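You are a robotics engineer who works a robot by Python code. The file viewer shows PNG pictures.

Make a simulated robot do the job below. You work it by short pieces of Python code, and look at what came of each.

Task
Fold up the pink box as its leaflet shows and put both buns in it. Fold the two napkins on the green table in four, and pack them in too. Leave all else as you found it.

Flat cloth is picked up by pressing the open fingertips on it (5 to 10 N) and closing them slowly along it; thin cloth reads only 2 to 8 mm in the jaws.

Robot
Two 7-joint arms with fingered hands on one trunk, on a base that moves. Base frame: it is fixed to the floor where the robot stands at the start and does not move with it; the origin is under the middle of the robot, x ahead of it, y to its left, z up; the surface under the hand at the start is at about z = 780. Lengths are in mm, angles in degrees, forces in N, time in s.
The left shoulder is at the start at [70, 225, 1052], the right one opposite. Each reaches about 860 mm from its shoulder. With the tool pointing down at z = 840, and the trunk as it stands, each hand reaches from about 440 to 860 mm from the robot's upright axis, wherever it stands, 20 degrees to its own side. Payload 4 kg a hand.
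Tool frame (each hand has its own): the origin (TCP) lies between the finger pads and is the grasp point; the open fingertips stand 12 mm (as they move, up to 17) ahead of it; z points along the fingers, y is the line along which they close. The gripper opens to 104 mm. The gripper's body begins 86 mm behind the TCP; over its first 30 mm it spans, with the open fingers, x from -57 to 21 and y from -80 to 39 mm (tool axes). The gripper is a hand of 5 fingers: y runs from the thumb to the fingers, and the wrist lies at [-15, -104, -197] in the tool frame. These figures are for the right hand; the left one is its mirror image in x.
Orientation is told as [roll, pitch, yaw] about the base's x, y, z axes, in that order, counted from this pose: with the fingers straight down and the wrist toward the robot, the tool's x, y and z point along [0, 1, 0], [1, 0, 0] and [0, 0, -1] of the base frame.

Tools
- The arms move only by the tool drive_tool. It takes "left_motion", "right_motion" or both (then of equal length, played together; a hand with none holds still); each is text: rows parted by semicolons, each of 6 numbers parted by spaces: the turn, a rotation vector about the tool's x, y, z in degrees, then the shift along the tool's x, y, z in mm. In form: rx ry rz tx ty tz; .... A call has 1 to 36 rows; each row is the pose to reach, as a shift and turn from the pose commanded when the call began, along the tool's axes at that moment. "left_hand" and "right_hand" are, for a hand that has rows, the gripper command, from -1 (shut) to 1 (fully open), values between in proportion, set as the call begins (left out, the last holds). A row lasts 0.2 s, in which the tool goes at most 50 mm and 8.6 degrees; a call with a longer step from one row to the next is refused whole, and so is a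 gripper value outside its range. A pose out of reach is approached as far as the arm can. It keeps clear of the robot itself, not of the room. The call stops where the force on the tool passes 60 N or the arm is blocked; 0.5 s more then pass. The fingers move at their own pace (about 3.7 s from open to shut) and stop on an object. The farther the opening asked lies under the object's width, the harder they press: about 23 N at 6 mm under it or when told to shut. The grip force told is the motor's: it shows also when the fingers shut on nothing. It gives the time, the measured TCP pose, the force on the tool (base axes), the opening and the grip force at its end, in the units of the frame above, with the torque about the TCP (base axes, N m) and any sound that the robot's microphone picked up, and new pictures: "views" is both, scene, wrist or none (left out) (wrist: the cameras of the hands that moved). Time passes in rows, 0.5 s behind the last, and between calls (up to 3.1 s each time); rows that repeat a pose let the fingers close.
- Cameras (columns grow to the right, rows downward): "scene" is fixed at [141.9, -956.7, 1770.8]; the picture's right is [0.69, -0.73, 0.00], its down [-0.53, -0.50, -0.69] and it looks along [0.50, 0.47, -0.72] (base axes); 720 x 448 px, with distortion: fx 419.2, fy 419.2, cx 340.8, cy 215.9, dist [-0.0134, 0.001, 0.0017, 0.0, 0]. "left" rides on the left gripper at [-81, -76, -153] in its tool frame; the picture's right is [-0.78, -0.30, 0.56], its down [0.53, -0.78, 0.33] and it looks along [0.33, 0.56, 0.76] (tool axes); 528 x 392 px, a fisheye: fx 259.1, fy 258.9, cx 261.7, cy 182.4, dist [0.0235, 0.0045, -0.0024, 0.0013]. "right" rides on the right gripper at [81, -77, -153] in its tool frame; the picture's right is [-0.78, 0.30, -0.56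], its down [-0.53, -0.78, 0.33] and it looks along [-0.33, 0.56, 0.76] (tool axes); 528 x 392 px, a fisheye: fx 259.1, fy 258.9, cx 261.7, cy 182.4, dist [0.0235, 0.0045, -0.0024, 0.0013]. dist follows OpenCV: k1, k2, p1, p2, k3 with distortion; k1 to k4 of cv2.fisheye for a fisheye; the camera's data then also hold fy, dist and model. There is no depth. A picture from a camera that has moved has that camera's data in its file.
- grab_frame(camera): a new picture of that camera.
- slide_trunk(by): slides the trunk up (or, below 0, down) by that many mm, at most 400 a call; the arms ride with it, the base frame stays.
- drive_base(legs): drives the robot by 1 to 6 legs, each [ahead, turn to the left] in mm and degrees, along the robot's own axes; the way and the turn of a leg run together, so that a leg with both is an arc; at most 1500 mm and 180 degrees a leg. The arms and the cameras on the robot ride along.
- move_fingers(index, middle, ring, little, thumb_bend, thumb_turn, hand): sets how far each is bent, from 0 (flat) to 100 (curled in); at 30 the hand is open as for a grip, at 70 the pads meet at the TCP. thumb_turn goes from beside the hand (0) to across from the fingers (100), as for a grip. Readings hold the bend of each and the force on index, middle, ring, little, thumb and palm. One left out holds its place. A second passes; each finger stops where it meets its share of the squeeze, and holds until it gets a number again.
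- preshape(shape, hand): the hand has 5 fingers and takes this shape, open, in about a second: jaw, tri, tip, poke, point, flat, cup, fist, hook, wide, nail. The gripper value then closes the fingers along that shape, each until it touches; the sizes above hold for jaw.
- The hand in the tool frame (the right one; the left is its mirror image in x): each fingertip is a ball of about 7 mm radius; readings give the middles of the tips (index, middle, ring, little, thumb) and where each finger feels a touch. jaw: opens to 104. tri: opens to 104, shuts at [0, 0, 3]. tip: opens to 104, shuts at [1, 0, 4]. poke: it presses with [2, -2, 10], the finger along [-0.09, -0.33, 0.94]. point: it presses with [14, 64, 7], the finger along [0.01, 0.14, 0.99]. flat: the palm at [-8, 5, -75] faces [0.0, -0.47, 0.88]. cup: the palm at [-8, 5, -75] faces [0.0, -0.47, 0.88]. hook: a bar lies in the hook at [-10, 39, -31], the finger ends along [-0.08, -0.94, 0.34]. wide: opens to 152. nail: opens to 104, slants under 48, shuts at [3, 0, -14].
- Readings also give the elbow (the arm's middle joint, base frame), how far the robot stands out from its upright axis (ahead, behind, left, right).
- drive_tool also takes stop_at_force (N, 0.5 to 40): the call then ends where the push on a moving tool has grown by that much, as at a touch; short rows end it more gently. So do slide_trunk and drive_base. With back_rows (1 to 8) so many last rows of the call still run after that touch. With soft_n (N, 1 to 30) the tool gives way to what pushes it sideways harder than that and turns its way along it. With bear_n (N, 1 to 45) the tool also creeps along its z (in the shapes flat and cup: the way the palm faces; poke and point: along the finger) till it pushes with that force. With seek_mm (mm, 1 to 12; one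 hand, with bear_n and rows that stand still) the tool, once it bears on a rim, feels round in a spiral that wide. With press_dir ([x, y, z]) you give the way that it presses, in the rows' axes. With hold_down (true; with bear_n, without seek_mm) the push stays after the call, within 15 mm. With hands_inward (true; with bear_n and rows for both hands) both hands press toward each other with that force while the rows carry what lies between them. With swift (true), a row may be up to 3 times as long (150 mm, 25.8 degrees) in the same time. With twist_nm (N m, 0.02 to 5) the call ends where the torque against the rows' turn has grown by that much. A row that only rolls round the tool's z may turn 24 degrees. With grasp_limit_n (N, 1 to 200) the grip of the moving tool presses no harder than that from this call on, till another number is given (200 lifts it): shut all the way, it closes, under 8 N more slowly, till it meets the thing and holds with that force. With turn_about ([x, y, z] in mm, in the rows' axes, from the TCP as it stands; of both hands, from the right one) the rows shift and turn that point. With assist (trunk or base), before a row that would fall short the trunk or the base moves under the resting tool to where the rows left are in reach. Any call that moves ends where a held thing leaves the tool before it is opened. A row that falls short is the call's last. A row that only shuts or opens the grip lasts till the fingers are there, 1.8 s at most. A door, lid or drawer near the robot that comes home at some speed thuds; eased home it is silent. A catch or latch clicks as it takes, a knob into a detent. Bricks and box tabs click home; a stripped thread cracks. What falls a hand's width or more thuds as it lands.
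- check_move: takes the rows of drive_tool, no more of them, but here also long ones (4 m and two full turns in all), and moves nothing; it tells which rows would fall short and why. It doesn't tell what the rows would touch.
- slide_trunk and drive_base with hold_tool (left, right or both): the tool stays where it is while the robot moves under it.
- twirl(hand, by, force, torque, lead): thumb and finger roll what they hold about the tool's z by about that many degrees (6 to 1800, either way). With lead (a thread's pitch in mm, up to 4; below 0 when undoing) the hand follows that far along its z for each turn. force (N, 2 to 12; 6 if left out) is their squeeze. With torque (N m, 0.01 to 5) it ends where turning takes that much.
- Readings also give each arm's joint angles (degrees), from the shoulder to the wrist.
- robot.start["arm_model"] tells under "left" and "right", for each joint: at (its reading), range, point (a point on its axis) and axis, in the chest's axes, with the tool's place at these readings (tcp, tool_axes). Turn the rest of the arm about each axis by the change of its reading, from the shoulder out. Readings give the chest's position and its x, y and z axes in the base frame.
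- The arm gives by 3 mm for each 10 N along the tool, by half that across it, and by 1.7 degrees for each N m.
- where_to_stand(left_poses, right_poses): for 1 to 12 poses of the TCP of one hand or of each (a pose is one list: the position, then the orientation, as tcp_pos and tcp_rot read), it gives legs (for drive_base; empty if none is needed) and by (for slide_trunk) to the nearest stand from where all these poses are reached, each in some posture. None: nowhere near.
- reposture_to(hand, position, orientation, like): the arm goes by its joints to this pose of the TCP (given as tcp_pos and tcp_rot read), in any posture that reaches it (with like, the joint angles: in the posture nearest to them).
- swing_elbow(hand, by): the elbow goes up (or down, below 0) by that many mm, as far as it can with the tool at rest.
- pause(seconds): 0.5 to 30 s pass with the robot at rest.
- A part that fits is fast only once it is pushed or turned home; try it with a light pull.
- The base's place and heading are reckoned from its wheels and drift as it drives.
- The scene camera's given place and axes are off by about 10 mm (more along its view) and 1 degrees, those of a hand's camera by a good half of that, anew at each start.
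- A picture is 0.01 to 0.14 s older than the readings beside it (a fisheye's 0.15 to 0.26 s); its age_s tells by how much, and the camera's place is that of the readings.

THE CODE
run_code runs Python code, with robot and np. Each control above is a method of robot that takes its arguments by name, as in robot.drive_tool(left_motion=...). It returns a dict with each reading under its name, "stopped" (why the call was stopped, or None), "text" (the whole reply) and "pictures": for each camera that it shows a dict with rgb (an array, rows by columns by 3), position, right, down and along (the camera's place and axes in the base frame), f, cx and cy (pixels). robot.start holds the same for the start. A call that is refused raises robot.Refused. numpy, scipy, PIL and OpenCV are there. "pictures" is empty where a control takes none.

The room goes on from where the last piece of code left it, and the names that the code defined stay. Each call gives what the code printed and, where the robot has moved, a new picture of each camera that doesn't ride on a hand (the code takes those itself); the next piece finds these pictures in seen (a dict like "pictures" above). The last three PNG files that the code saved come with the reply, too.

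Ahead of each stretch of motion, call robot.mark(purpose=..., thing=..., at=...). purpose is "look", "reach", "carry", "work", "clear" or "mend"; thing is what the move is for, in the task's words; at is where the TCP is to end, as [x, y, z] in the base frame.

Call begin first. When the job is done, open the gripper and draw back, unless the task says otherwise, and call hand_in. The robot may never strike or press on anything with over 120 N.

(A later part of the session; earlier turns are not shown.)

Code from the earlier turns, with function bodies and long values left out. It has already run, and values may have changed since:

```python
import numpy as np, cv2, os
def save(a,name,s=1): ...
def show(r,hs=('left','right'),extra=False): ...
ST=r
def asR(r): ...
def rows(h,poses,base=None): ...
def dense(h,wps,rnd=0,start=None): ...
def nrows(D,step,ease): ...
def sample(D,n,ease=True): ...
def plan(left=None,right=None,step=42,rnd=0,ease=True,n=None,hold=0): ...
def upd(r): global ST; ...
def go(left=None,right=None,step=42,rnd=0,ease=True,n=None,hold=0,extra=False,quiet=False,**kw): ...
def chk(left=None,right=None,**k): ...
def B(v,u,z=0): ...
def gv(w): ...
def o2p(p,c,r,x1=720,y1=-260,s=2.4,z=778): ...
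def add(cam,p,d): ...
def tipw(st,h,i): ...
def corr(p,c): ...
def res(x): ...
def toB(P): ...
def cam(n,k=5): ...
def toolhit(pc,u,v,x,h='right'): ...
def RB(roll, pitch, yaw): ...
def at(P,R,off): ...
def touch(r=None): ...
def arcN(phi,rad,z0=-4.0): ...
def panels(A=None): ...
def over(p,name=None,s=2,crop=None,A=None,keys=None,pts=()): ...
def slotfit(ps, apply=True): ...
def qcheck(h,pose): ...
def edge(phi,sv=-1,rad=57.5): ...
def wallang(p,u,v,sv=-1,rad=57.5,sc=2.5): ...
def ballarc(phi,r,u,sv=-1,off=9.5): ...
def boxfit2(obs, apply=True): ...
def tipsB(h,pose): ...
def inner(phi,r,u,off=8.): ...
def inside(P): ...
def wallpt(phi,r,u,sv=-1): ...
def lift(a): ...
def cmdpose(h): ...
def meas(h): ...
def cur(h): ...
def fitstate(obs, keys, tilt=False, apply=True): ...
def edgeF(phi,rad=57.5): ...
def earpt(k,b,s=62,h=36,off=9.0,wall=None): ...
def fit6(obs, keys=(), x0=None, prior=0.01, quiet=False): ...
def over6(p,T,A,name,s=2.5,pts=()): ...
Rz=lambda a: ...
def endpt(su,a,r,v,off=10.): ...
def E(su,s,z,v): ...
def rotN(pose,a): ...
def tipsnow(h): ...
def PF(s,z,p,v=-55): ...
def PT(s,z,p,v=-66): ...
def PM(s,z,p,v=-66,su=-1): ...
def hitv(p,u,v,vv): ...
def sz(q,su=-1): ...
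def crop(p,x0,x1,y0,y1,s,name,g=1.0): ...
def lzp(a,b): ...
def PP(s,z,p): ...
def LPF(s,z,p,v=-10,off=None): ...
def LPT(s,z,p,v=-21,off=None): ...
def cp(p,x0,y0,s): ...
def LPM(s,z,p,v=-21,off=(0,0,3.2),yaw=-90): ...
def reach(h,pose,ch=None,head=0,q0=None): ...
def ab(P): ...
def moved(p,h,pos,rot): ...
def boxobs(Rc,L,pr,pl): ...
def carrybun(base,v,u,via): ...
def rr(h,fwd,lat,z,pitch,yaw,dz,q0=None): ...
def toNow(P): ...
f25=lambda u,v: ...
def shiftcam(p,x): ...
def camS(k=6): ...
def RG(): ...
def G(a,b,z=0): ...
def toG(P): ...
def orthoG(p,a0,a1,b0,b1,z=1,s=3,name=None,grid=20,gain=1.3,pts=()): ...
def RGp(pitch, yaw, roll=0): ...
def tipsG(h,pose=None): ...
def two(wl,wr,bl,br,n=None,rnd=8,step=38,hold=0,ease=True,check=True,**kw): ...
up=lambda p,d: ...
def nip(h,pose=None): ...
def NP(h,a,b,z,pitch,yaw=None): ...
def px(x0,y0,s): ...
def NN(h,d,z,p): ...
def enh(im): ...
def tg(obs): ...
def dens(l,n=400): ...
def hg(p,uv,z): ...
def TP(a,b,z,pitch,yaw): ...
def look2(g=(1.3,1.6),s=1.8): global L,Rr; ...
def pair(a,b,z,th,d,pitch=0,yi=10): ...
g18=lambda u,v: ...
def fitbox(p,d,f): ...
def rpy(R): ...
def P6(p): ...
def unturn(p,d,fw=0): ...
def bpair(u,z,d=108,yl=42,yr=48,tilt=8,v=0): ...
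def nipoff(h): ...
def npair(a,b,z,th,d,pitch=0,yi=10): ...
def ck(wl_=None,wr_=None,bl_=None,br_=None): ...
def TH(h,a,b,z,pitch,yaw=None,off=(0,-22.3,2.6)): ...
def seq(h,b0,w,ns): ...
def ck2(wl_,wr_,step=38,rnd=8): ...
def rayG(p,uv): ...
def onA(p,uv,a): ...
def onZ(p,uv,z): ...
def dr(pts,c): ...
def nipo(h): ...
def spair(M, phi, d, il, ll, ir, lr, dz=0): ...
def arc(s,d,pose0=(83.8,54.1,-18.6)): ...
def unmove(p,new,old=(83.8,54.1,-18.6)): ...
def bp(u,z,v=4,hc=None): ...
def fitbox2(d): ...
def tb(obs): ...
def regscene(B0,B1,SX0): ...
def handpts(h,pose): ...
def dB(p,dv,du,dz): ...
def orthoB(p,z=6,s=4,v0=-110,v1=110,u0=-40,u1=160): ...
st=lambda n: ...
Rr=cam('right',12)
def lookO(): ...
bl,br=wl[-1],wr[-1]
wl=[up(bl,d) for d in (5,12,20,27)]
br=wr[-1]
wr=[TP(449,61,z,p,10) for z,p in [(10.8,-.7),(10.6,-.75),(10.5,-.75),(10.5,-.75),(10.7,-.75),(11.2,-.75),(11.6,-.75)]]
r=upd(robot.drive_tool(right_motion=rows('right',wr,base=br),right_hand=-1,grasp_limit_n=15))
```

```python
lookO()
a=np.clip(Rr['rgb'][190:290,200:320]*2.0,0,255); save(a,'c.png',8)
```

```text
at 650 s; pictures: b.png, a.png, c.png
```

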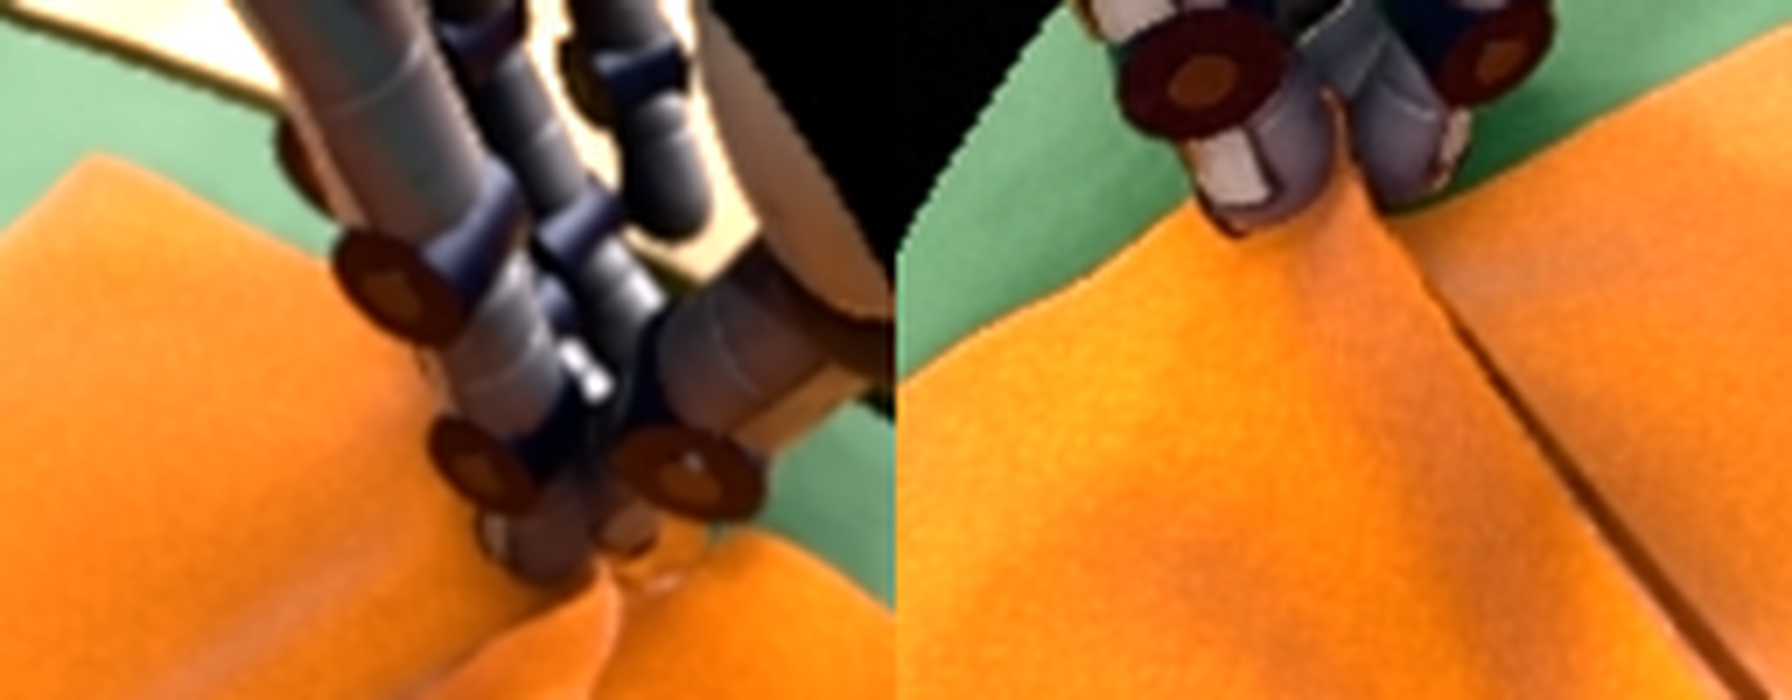

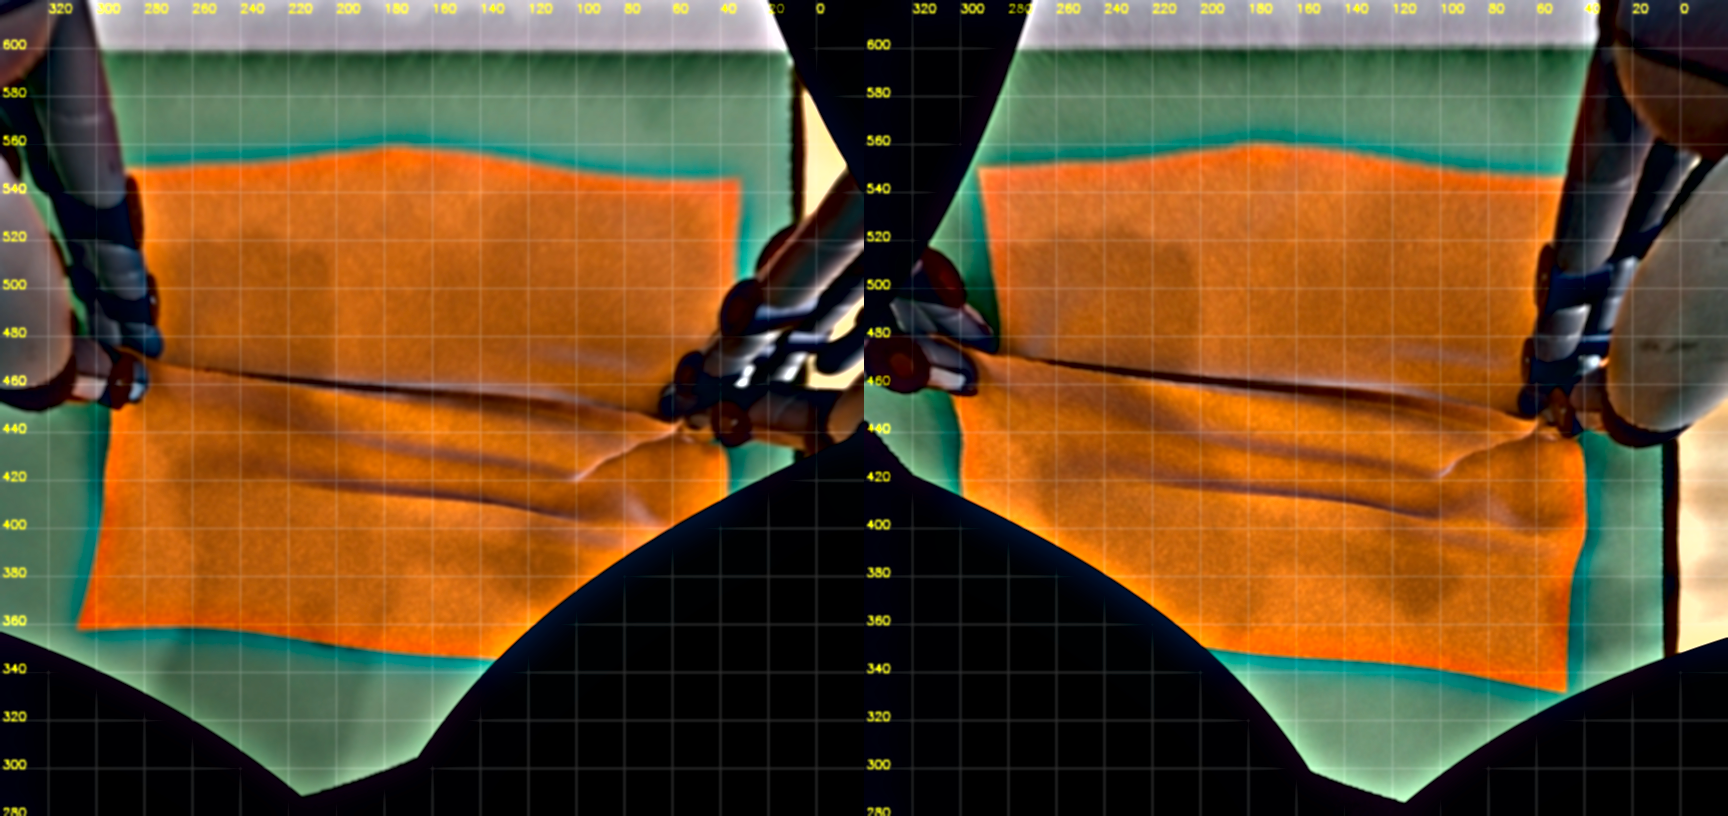

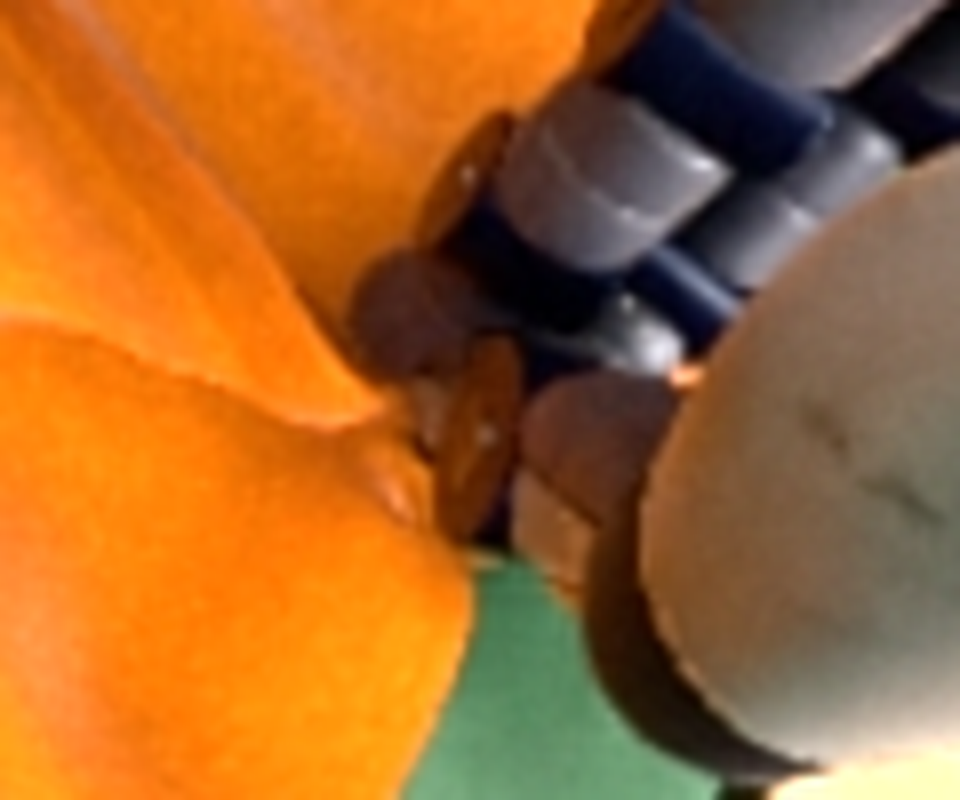

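```python
br=wr[-1]
wr=[up(br,d) for d in (4,9,15,20)]
robot.mark(purpose='work',thing='orange napkin',at=[float(x) for x in wr[-1][0]])
r=upd(robot.drive_tool(right_motion=rows('right',wr,base=br))); show(r,('right',),extra=True)
for h in ('right',): print(toG(meas(h)[0]).round(1),tipsG(h).tolist(),r['right_moment'])
lookO()
```

```text
t 651.1 stopped: stopped in row 4 (right hand): the held thing left the tool; the commanded pose is now the measured one
  right [872.5, -321.5, 810.2] [0.0, -0.8, -7.3] F [0.3, 0.3, -3.2] w 0.0 gf 14.6 ff [0.1, 0.0, 0.0, 0.0, 0.1, 0.1]
    tips [[3.1, 0.0, 2.8], [-12.6, -1.3, 3.9], [-28.6, -0.6, 0.5], [-42.7, 2.2, -11.8], [-3.5, -4.3, -0.3]] bend [71.0, 72.0, 71.0, 72.0, 68.0, 100.0] q [59.8, 10.9, -51.5, 46.9, 34.3, -54.3, 21.6] elb [456.0, -362.0, 1020.0]
  > right joints allow a turn about the tool's z of: [50.0, -30.0]
  > stopped in row 4 (right hand): the held thing left the tool; the commanded pose is now the measured one
[449.4  60.4  31.2] [[448.9, 63.5, 28.4], [450.4, 47.8, 27.3], [453.9, 32.2, 30.7], [459.0, 18.8, 43.0], [445.8, 56.2, 31.4]] [0.04, -0.08, -0.08]
at 651 s; pictures: scene, lr.png, b.png, a.png
```

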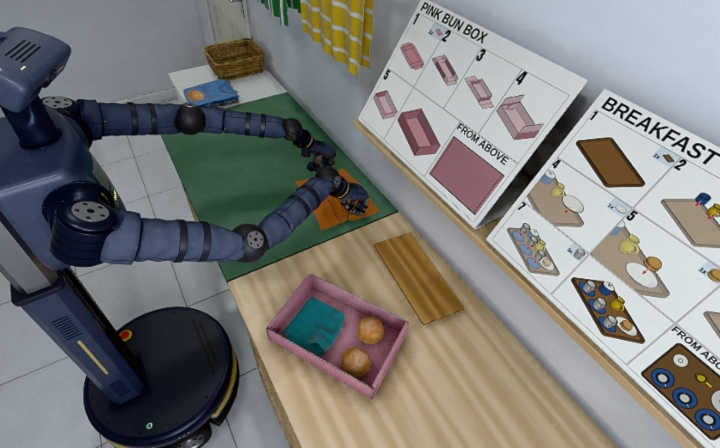

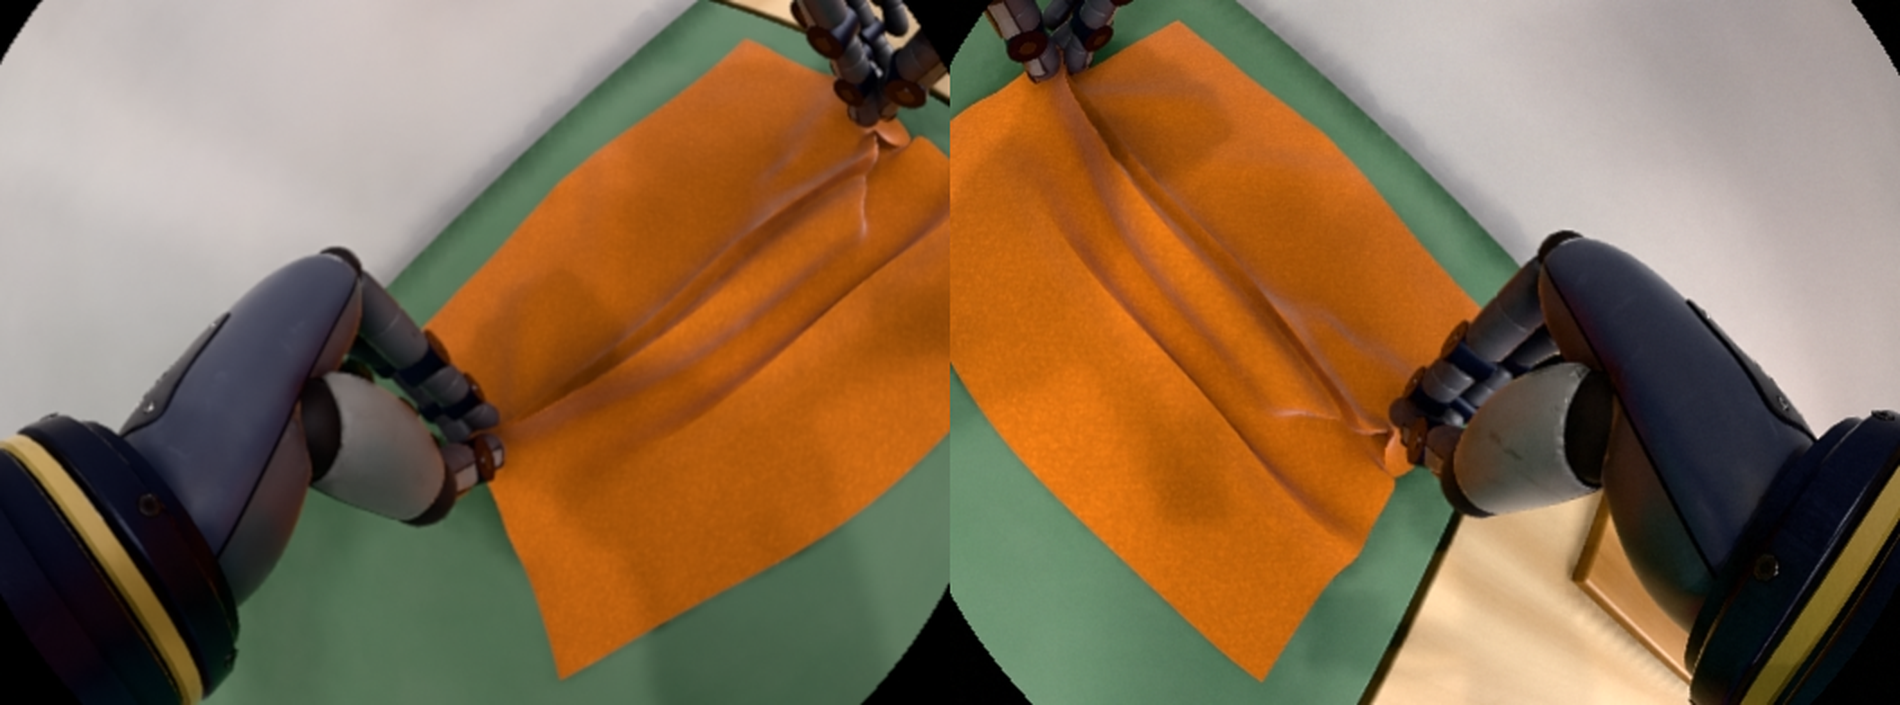

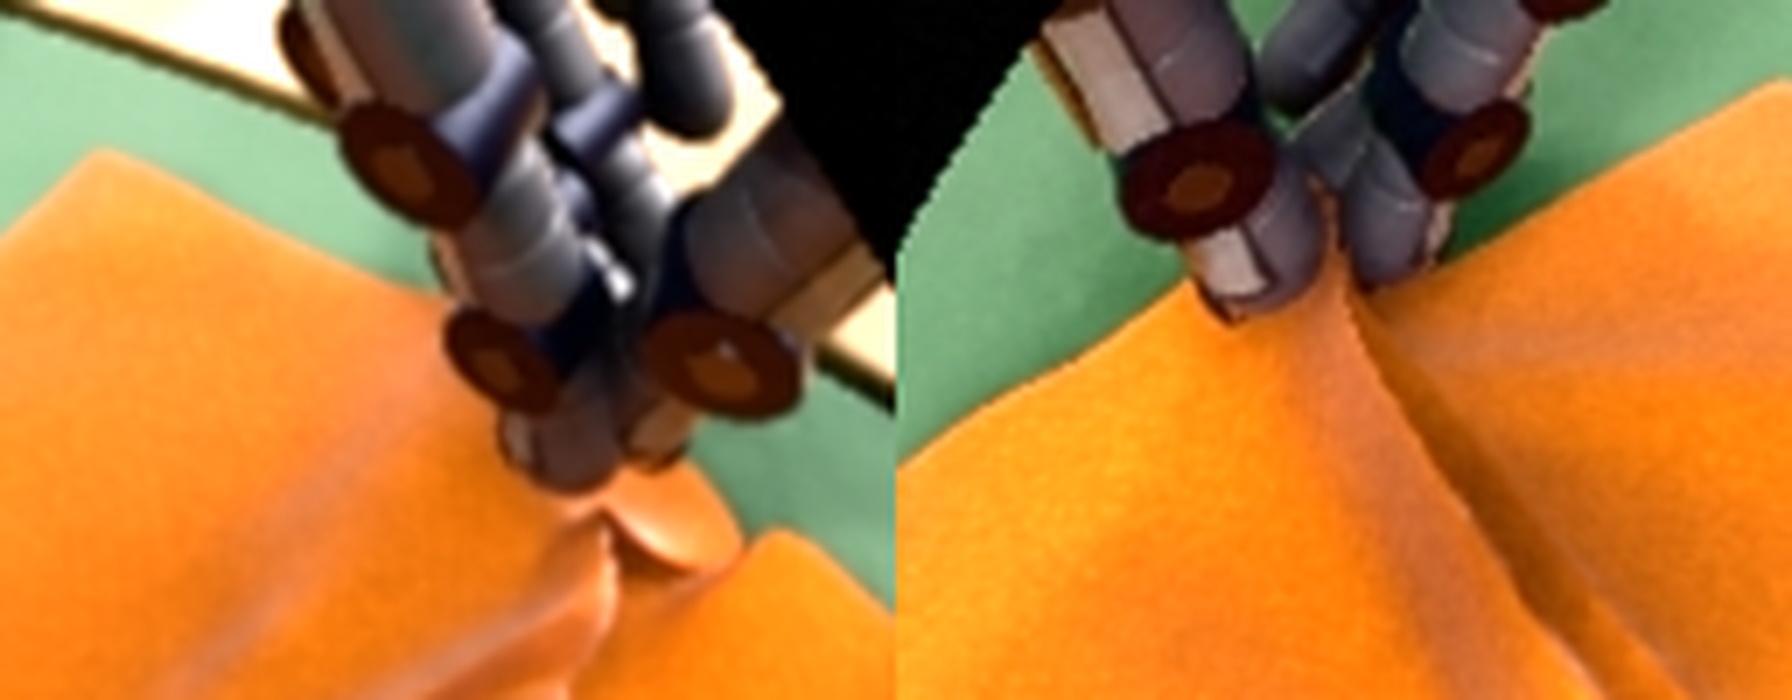

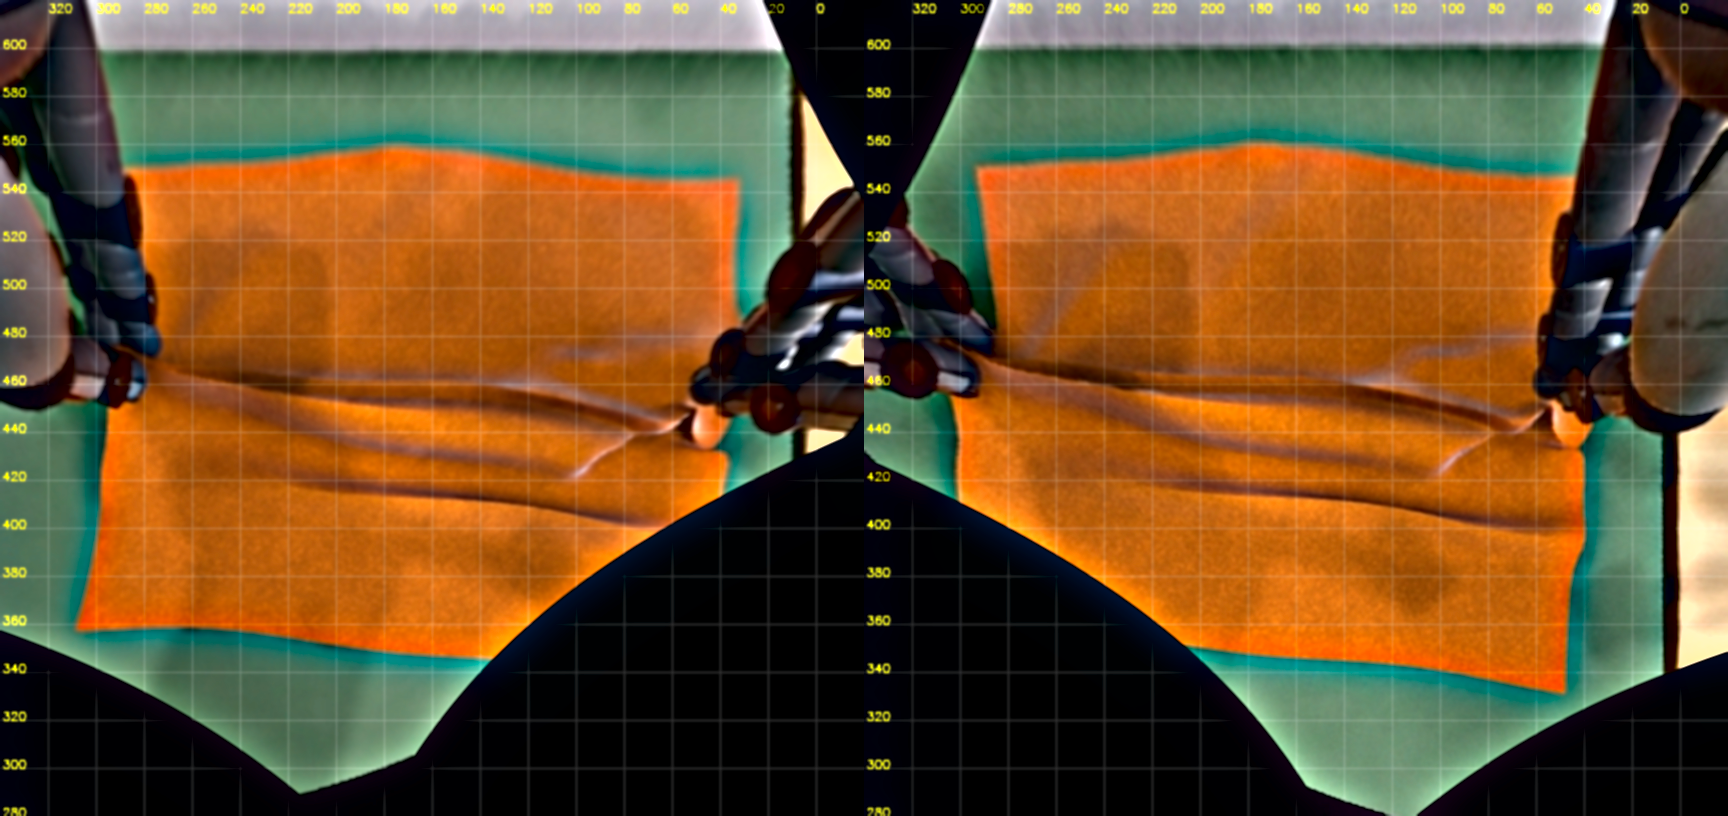

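```python
bl,br=meas('left'),meas('right')
wl=[TP(a,b,z,p,-10) for a,b,z,p in [(466,272.5,33,-1.4),(464,272.5,39,-1),(461,272.5,45,-.5),(459,272.5,50,0),(458,272.5,53,0)]]
wr=[TP(a,b,z,p,10) for a,b,z,p in [(449,61,34,-.7),(448,63,38,-.5),(446,67,41,-.3),(444,71,42,-.1),(443,73,42,-.1)]]
robot.mark(purpose='mend',thing='orange napkin',at=[float(x) for x in wr[-1][0]])
r=upd(robot.drive_tool(left_motion=rows('left',wl,base=bl),right_motion=rows('right',wr,base=br),right_hand=gv(28))); show(r,extra=True)
for h in ('left','right'): print(toG(meas(h)[0]).round(1),tipsG(h).tolist())
lookO()
L=cam('left',12);Rr=cam('right',12)
a=np.clip(L['rgb'][20:160,388:528]*1.5,0,255); b=np.clip(Rr['rgb'][160:300,150:290]*1.5,0,255); save(np.hstack([a,b]),'b.png',6.5)
```

```text
t 652.7 stopped: None
  left [944.7, -122.1, 832.2] [-0.1, -0.2, -27.4] F [0.9, -3.1, -0.5] w 0.0 gf 14.8 ff [0.0, 0.1, 0.0, 0.0, 0.0, 0.0]
    tips [[-3.1, -1.2, 3.3], [9.8, -2.4, 3.3], [28.1, 0.3, 1.2], [41.2, 2.3, -11.9], [1.9, -14.9, 2.0]] bend [71.0, 72.0, 72.0, 72.0, 62.0, 100.0] q [73.8, 8.5, -81.6, 36.7, 62.0, -45.4, 22.8] elb [624.0, 137.0, 1084.0]
  right [869.6, -307.5, 821.4] [0.0, -0.1, -7.7] F [0.6, -0.4, -0.3] w 27.2 gf 0.0 ff [0.0, 0.0, 0.0, 0.1, 0.0, 0.0]
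    tips [[5.3, 22.6, 3.8], [-11.0, 20.6, 3.8], [-27.8, 21.0, 0.4], [-43.1, 24.2, -11.7], [0.7, -21.9, 3.2]] bend [59.0, 59.0, 59.0, 59.0, 60.0, 100.0] q [60.0, 10.6, -51.7, 49.8, 33.1, -57.6, 24.2] elb [457.0, -361.0, 1020.0]
  > left joints allow a turn about the tool's z of: [20.0, -40.0]
  > right joints allow a turn about the tool's z of: [50.0, -40.0]
[458.4 272.3  53.2] [[456.7, 269.5, 49.9], [457.7, 282.4, 49.9], [463.5, 300.0, 52.0], [467.7, 312.5, 65.0], [444.1, 276.8, 51.1]]
[442.5  72.9  42.4] [[463.8, 82.0, 38.6], [464.6, 65.6, 38.6], [467.9, 49.1, 42.0], [473.6, 34.6, 54.1], [420.8, 69.9, 39.2]]
at 655 s; pictures: scene, lr.png, a.png, b.png
```

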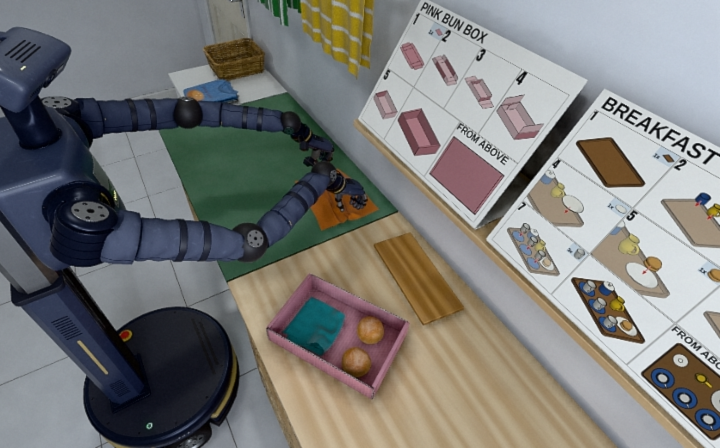

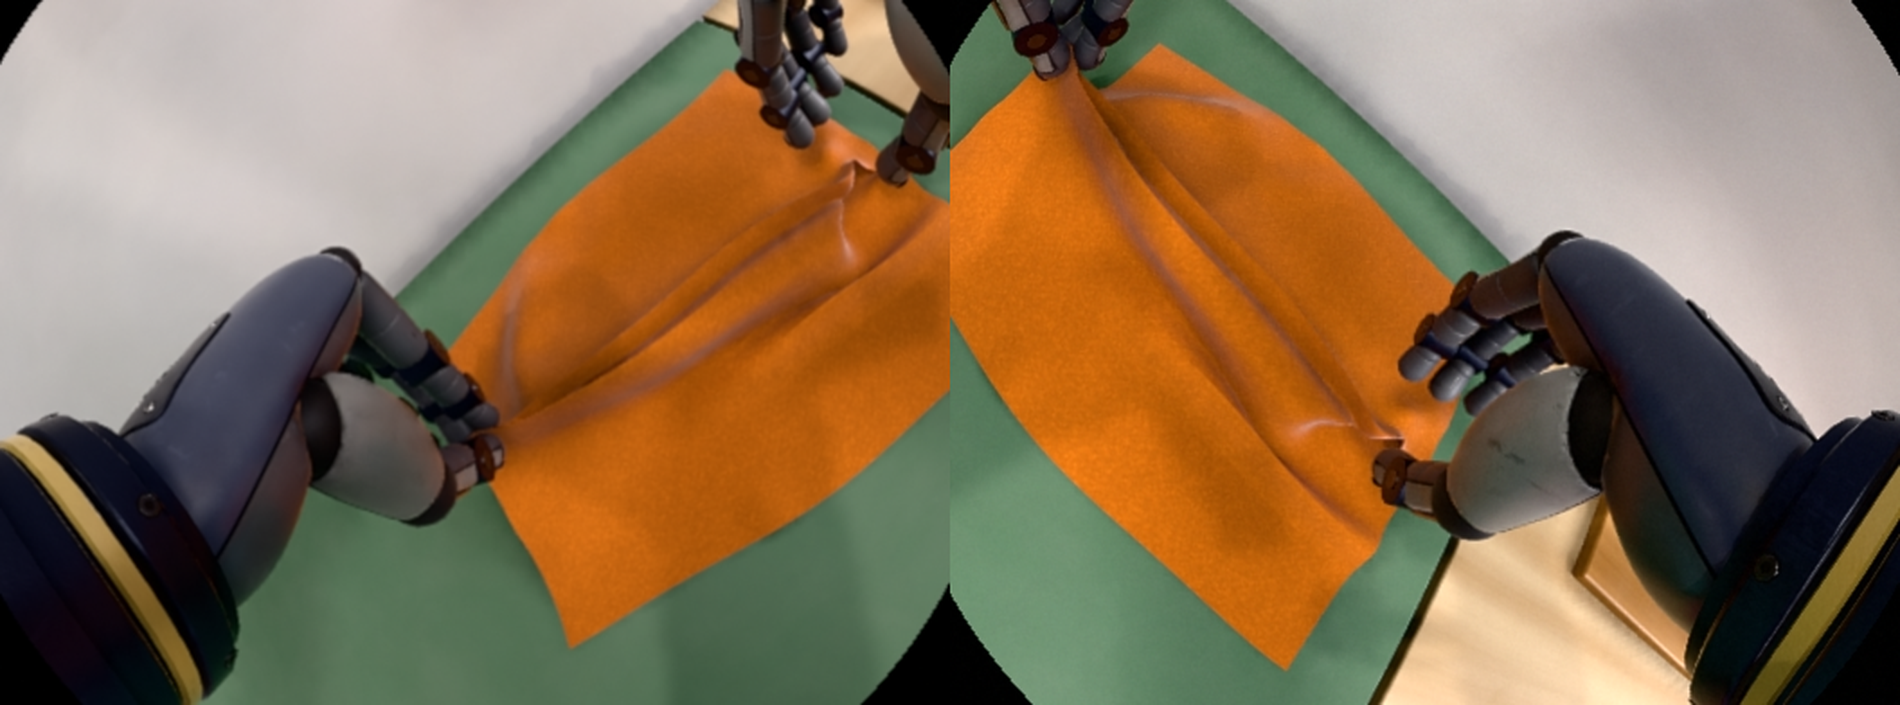

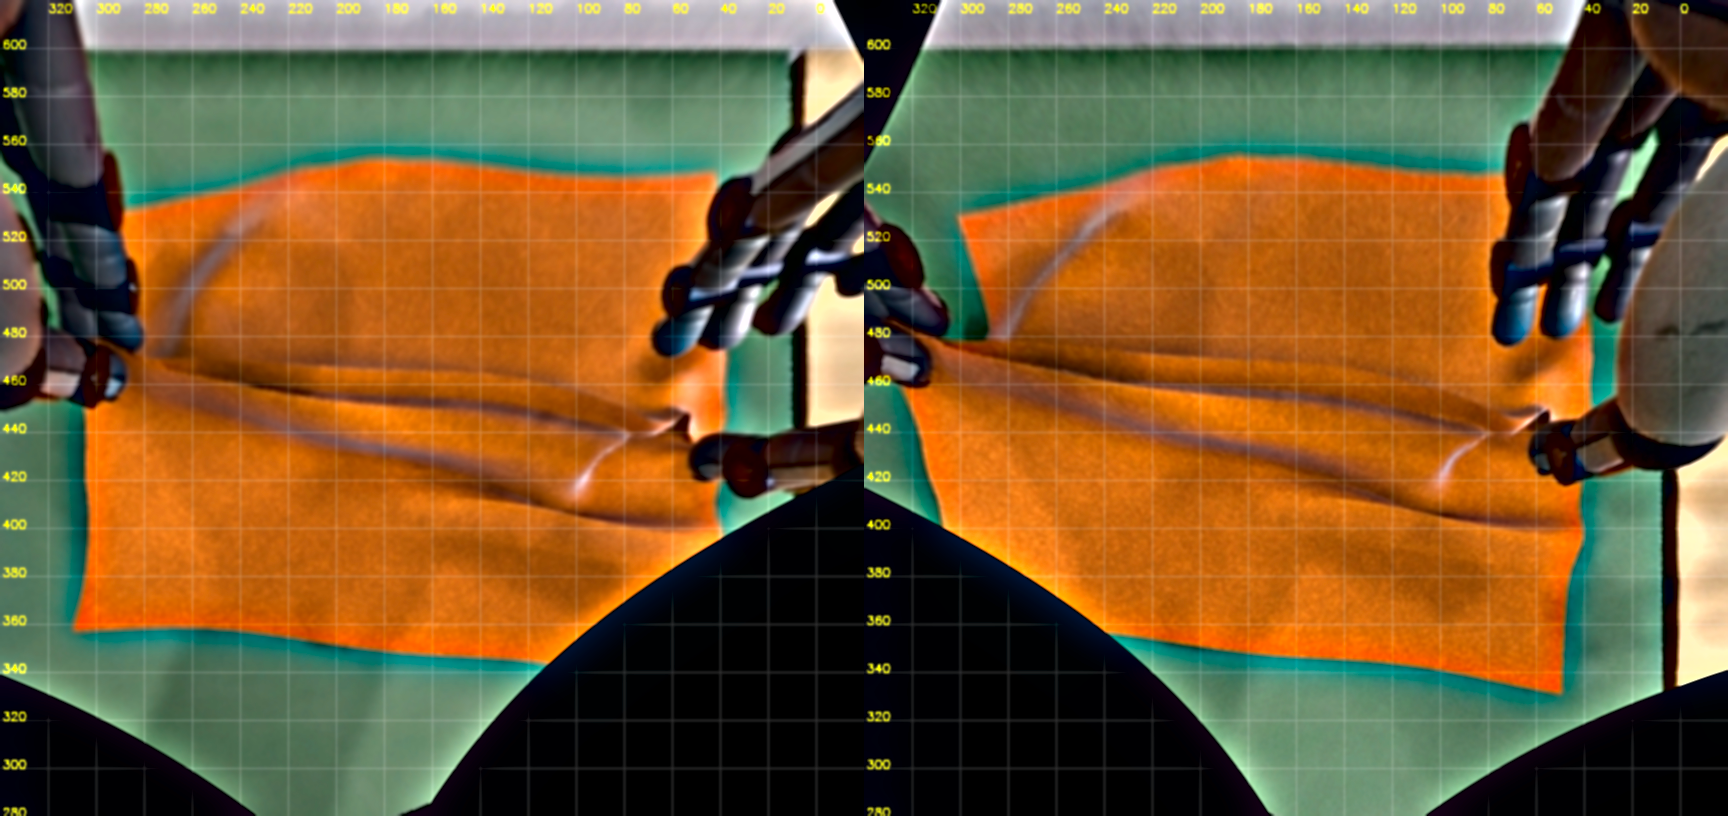

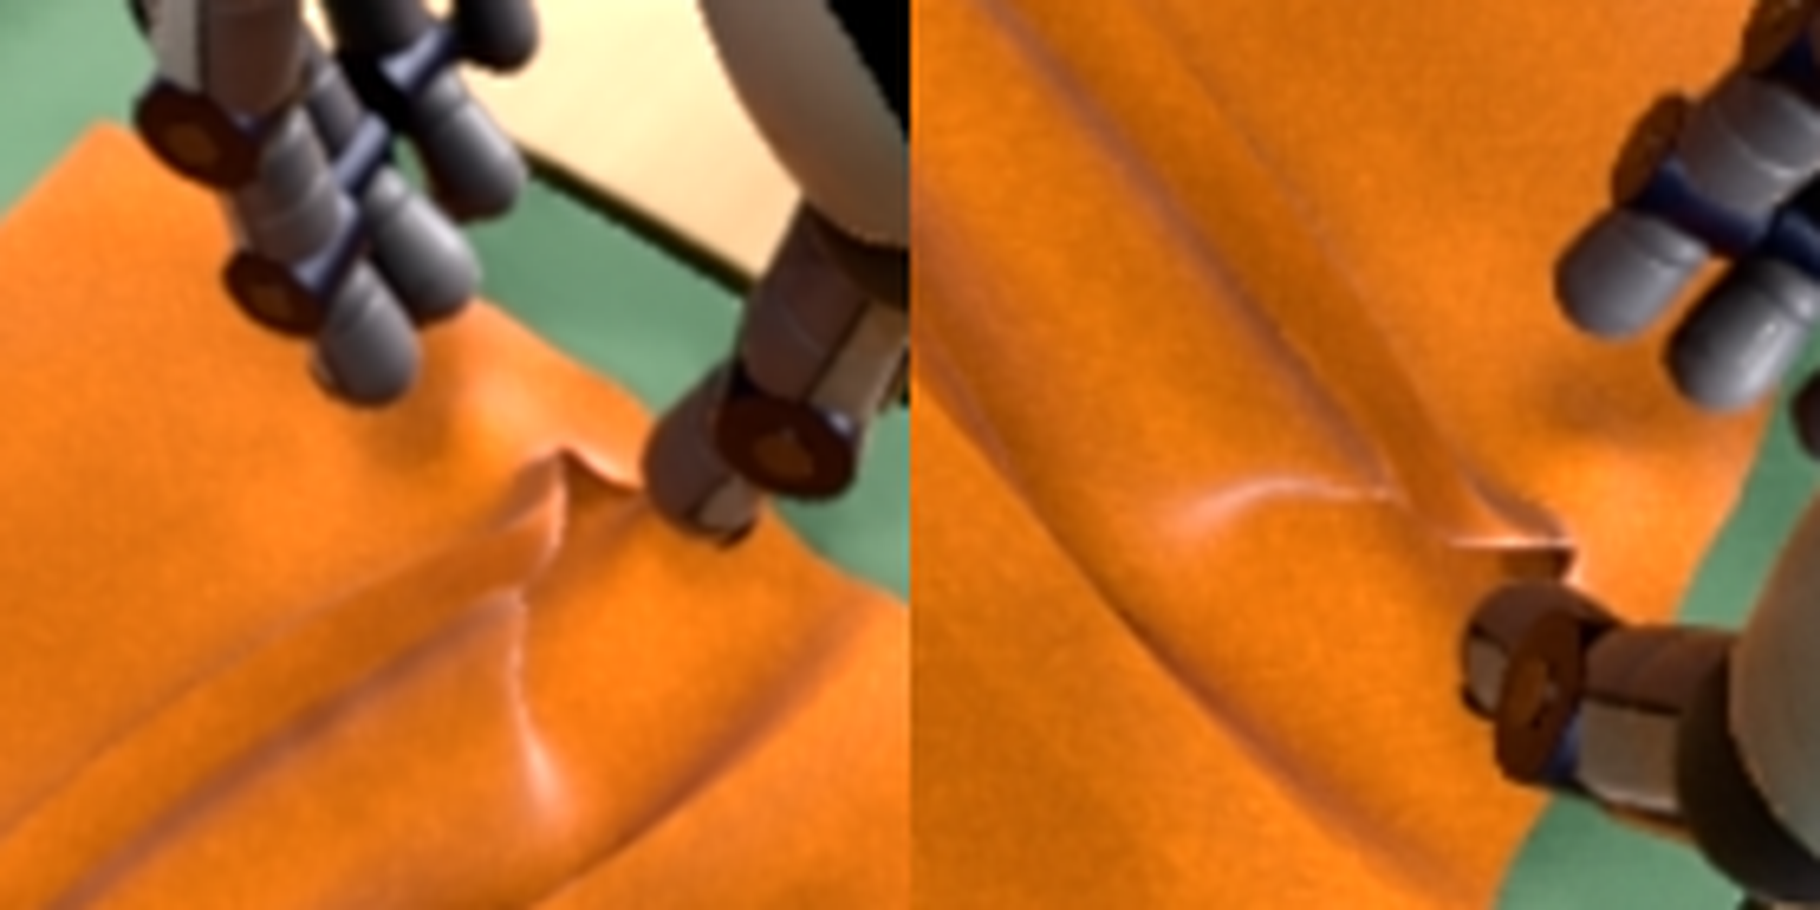

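```python
fl=px(388,20,6.5); fr=lambda u,v:px(150,160,6.5)(u-910,v)
for a,b in [((515,600),(1400,497)),((563,458),(1570,545)),((552,555),(1452,542)),((545,785),(1195,520)),((516,680),(1290,485))]:
    print(tg([(L,*fl(*a)),(Rr,*fr(*b))]))
```

```text
(array([437.7,  80.7,   6. ]), array([0.5, 0.5]))
(array([444.7,  59.8,  10.9]), array([0.8, 0.8]))
(array([437.5,  71.8,   6.5]), array([0.1, 0.1]))
(array([417.6, 100.9,   8.4]), array([0.9, 0.9]))
(array([427.5,  94.7,  13.1]), array([0., 0.]))
at 655 s; pictures: none, as the robot has not moved
```

```python
bl,br=wl[-1],wr[-1]
wl=[TP(452,268,95,0,-10),TP(448,262,135,0,-10)]; wr=[TP(441,78,52,0,10),TP(440,82,60,0,10)]
robot.mark(purpose='work',thing='orange napkin',at=[float(x) for x in wl[-1][0]])
r=two(wl,wr,bl,br,n=7,rnd=5)
lookO()
L=cam('left',12);Rr=cam('right',12)
a=np.clip(L['rgb'][60:260,280:480]*1.5,0,255); b=np.clip(Rr['rgb'][110:310,110:310]*1.5,0,255); save(np.hstack([a,b]),'b.png',4.6)
```

```text
t 657.7 stopped: None
  left [931.5, -129.0, 914.0] [0.1, 0.2, -27.4] F [1.9, -1.7, 1.4] w 0.0 gf 14.7 ff [0.0, 0.0, 0.0, 0.0, 0.0, 0.0]
    tips [[-3.1, -1.2, 3.3], [9.8, -2.4, 3.3], [28.1, 0.3, 1.2], [41.2, 2.3, -11.9], [1.9, -14.9, 2.0]] bend [71.0, 73.0, 72.0, 72.0, 62.0, 100.0] q [80.7, 13.1, -82.0, 49.2, 62.2, -55.3, 29.3] elb [636.0, 161.0, 1124.0]
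  right [869.7, -297.5, 839.8] [0.0, -0.1, -7.8] F [0.7, 0.9, -1.5] w 27.2 gf 0.0 ff [0.0, 0.0, 0.0, 0.1, 0.1, 0.0]
    tips [[5.3, 22.6, 3.8], [-11.0, 20.6, 3.8], [-27.8, 21.0, 0.4], [-43.1, 24.2, -11.7], [0.7, -21.9, 3.2]] bend [59.0, 59.0, 59.0, 59.0, 60.0, 100.0] q [60.8, 10.5, -51.5, 52.4, 32.6, -60.6, 25.6] elb [460.0, -361.0, 1025.0]
  > left joints allow a turn about the tool's z of: [40.0, -60.0]
  > right joints allow a turn about the tool's z of: [60.0, -40.0]
at 682 s; pictures: scene, lr.png, a.png, b.png
```

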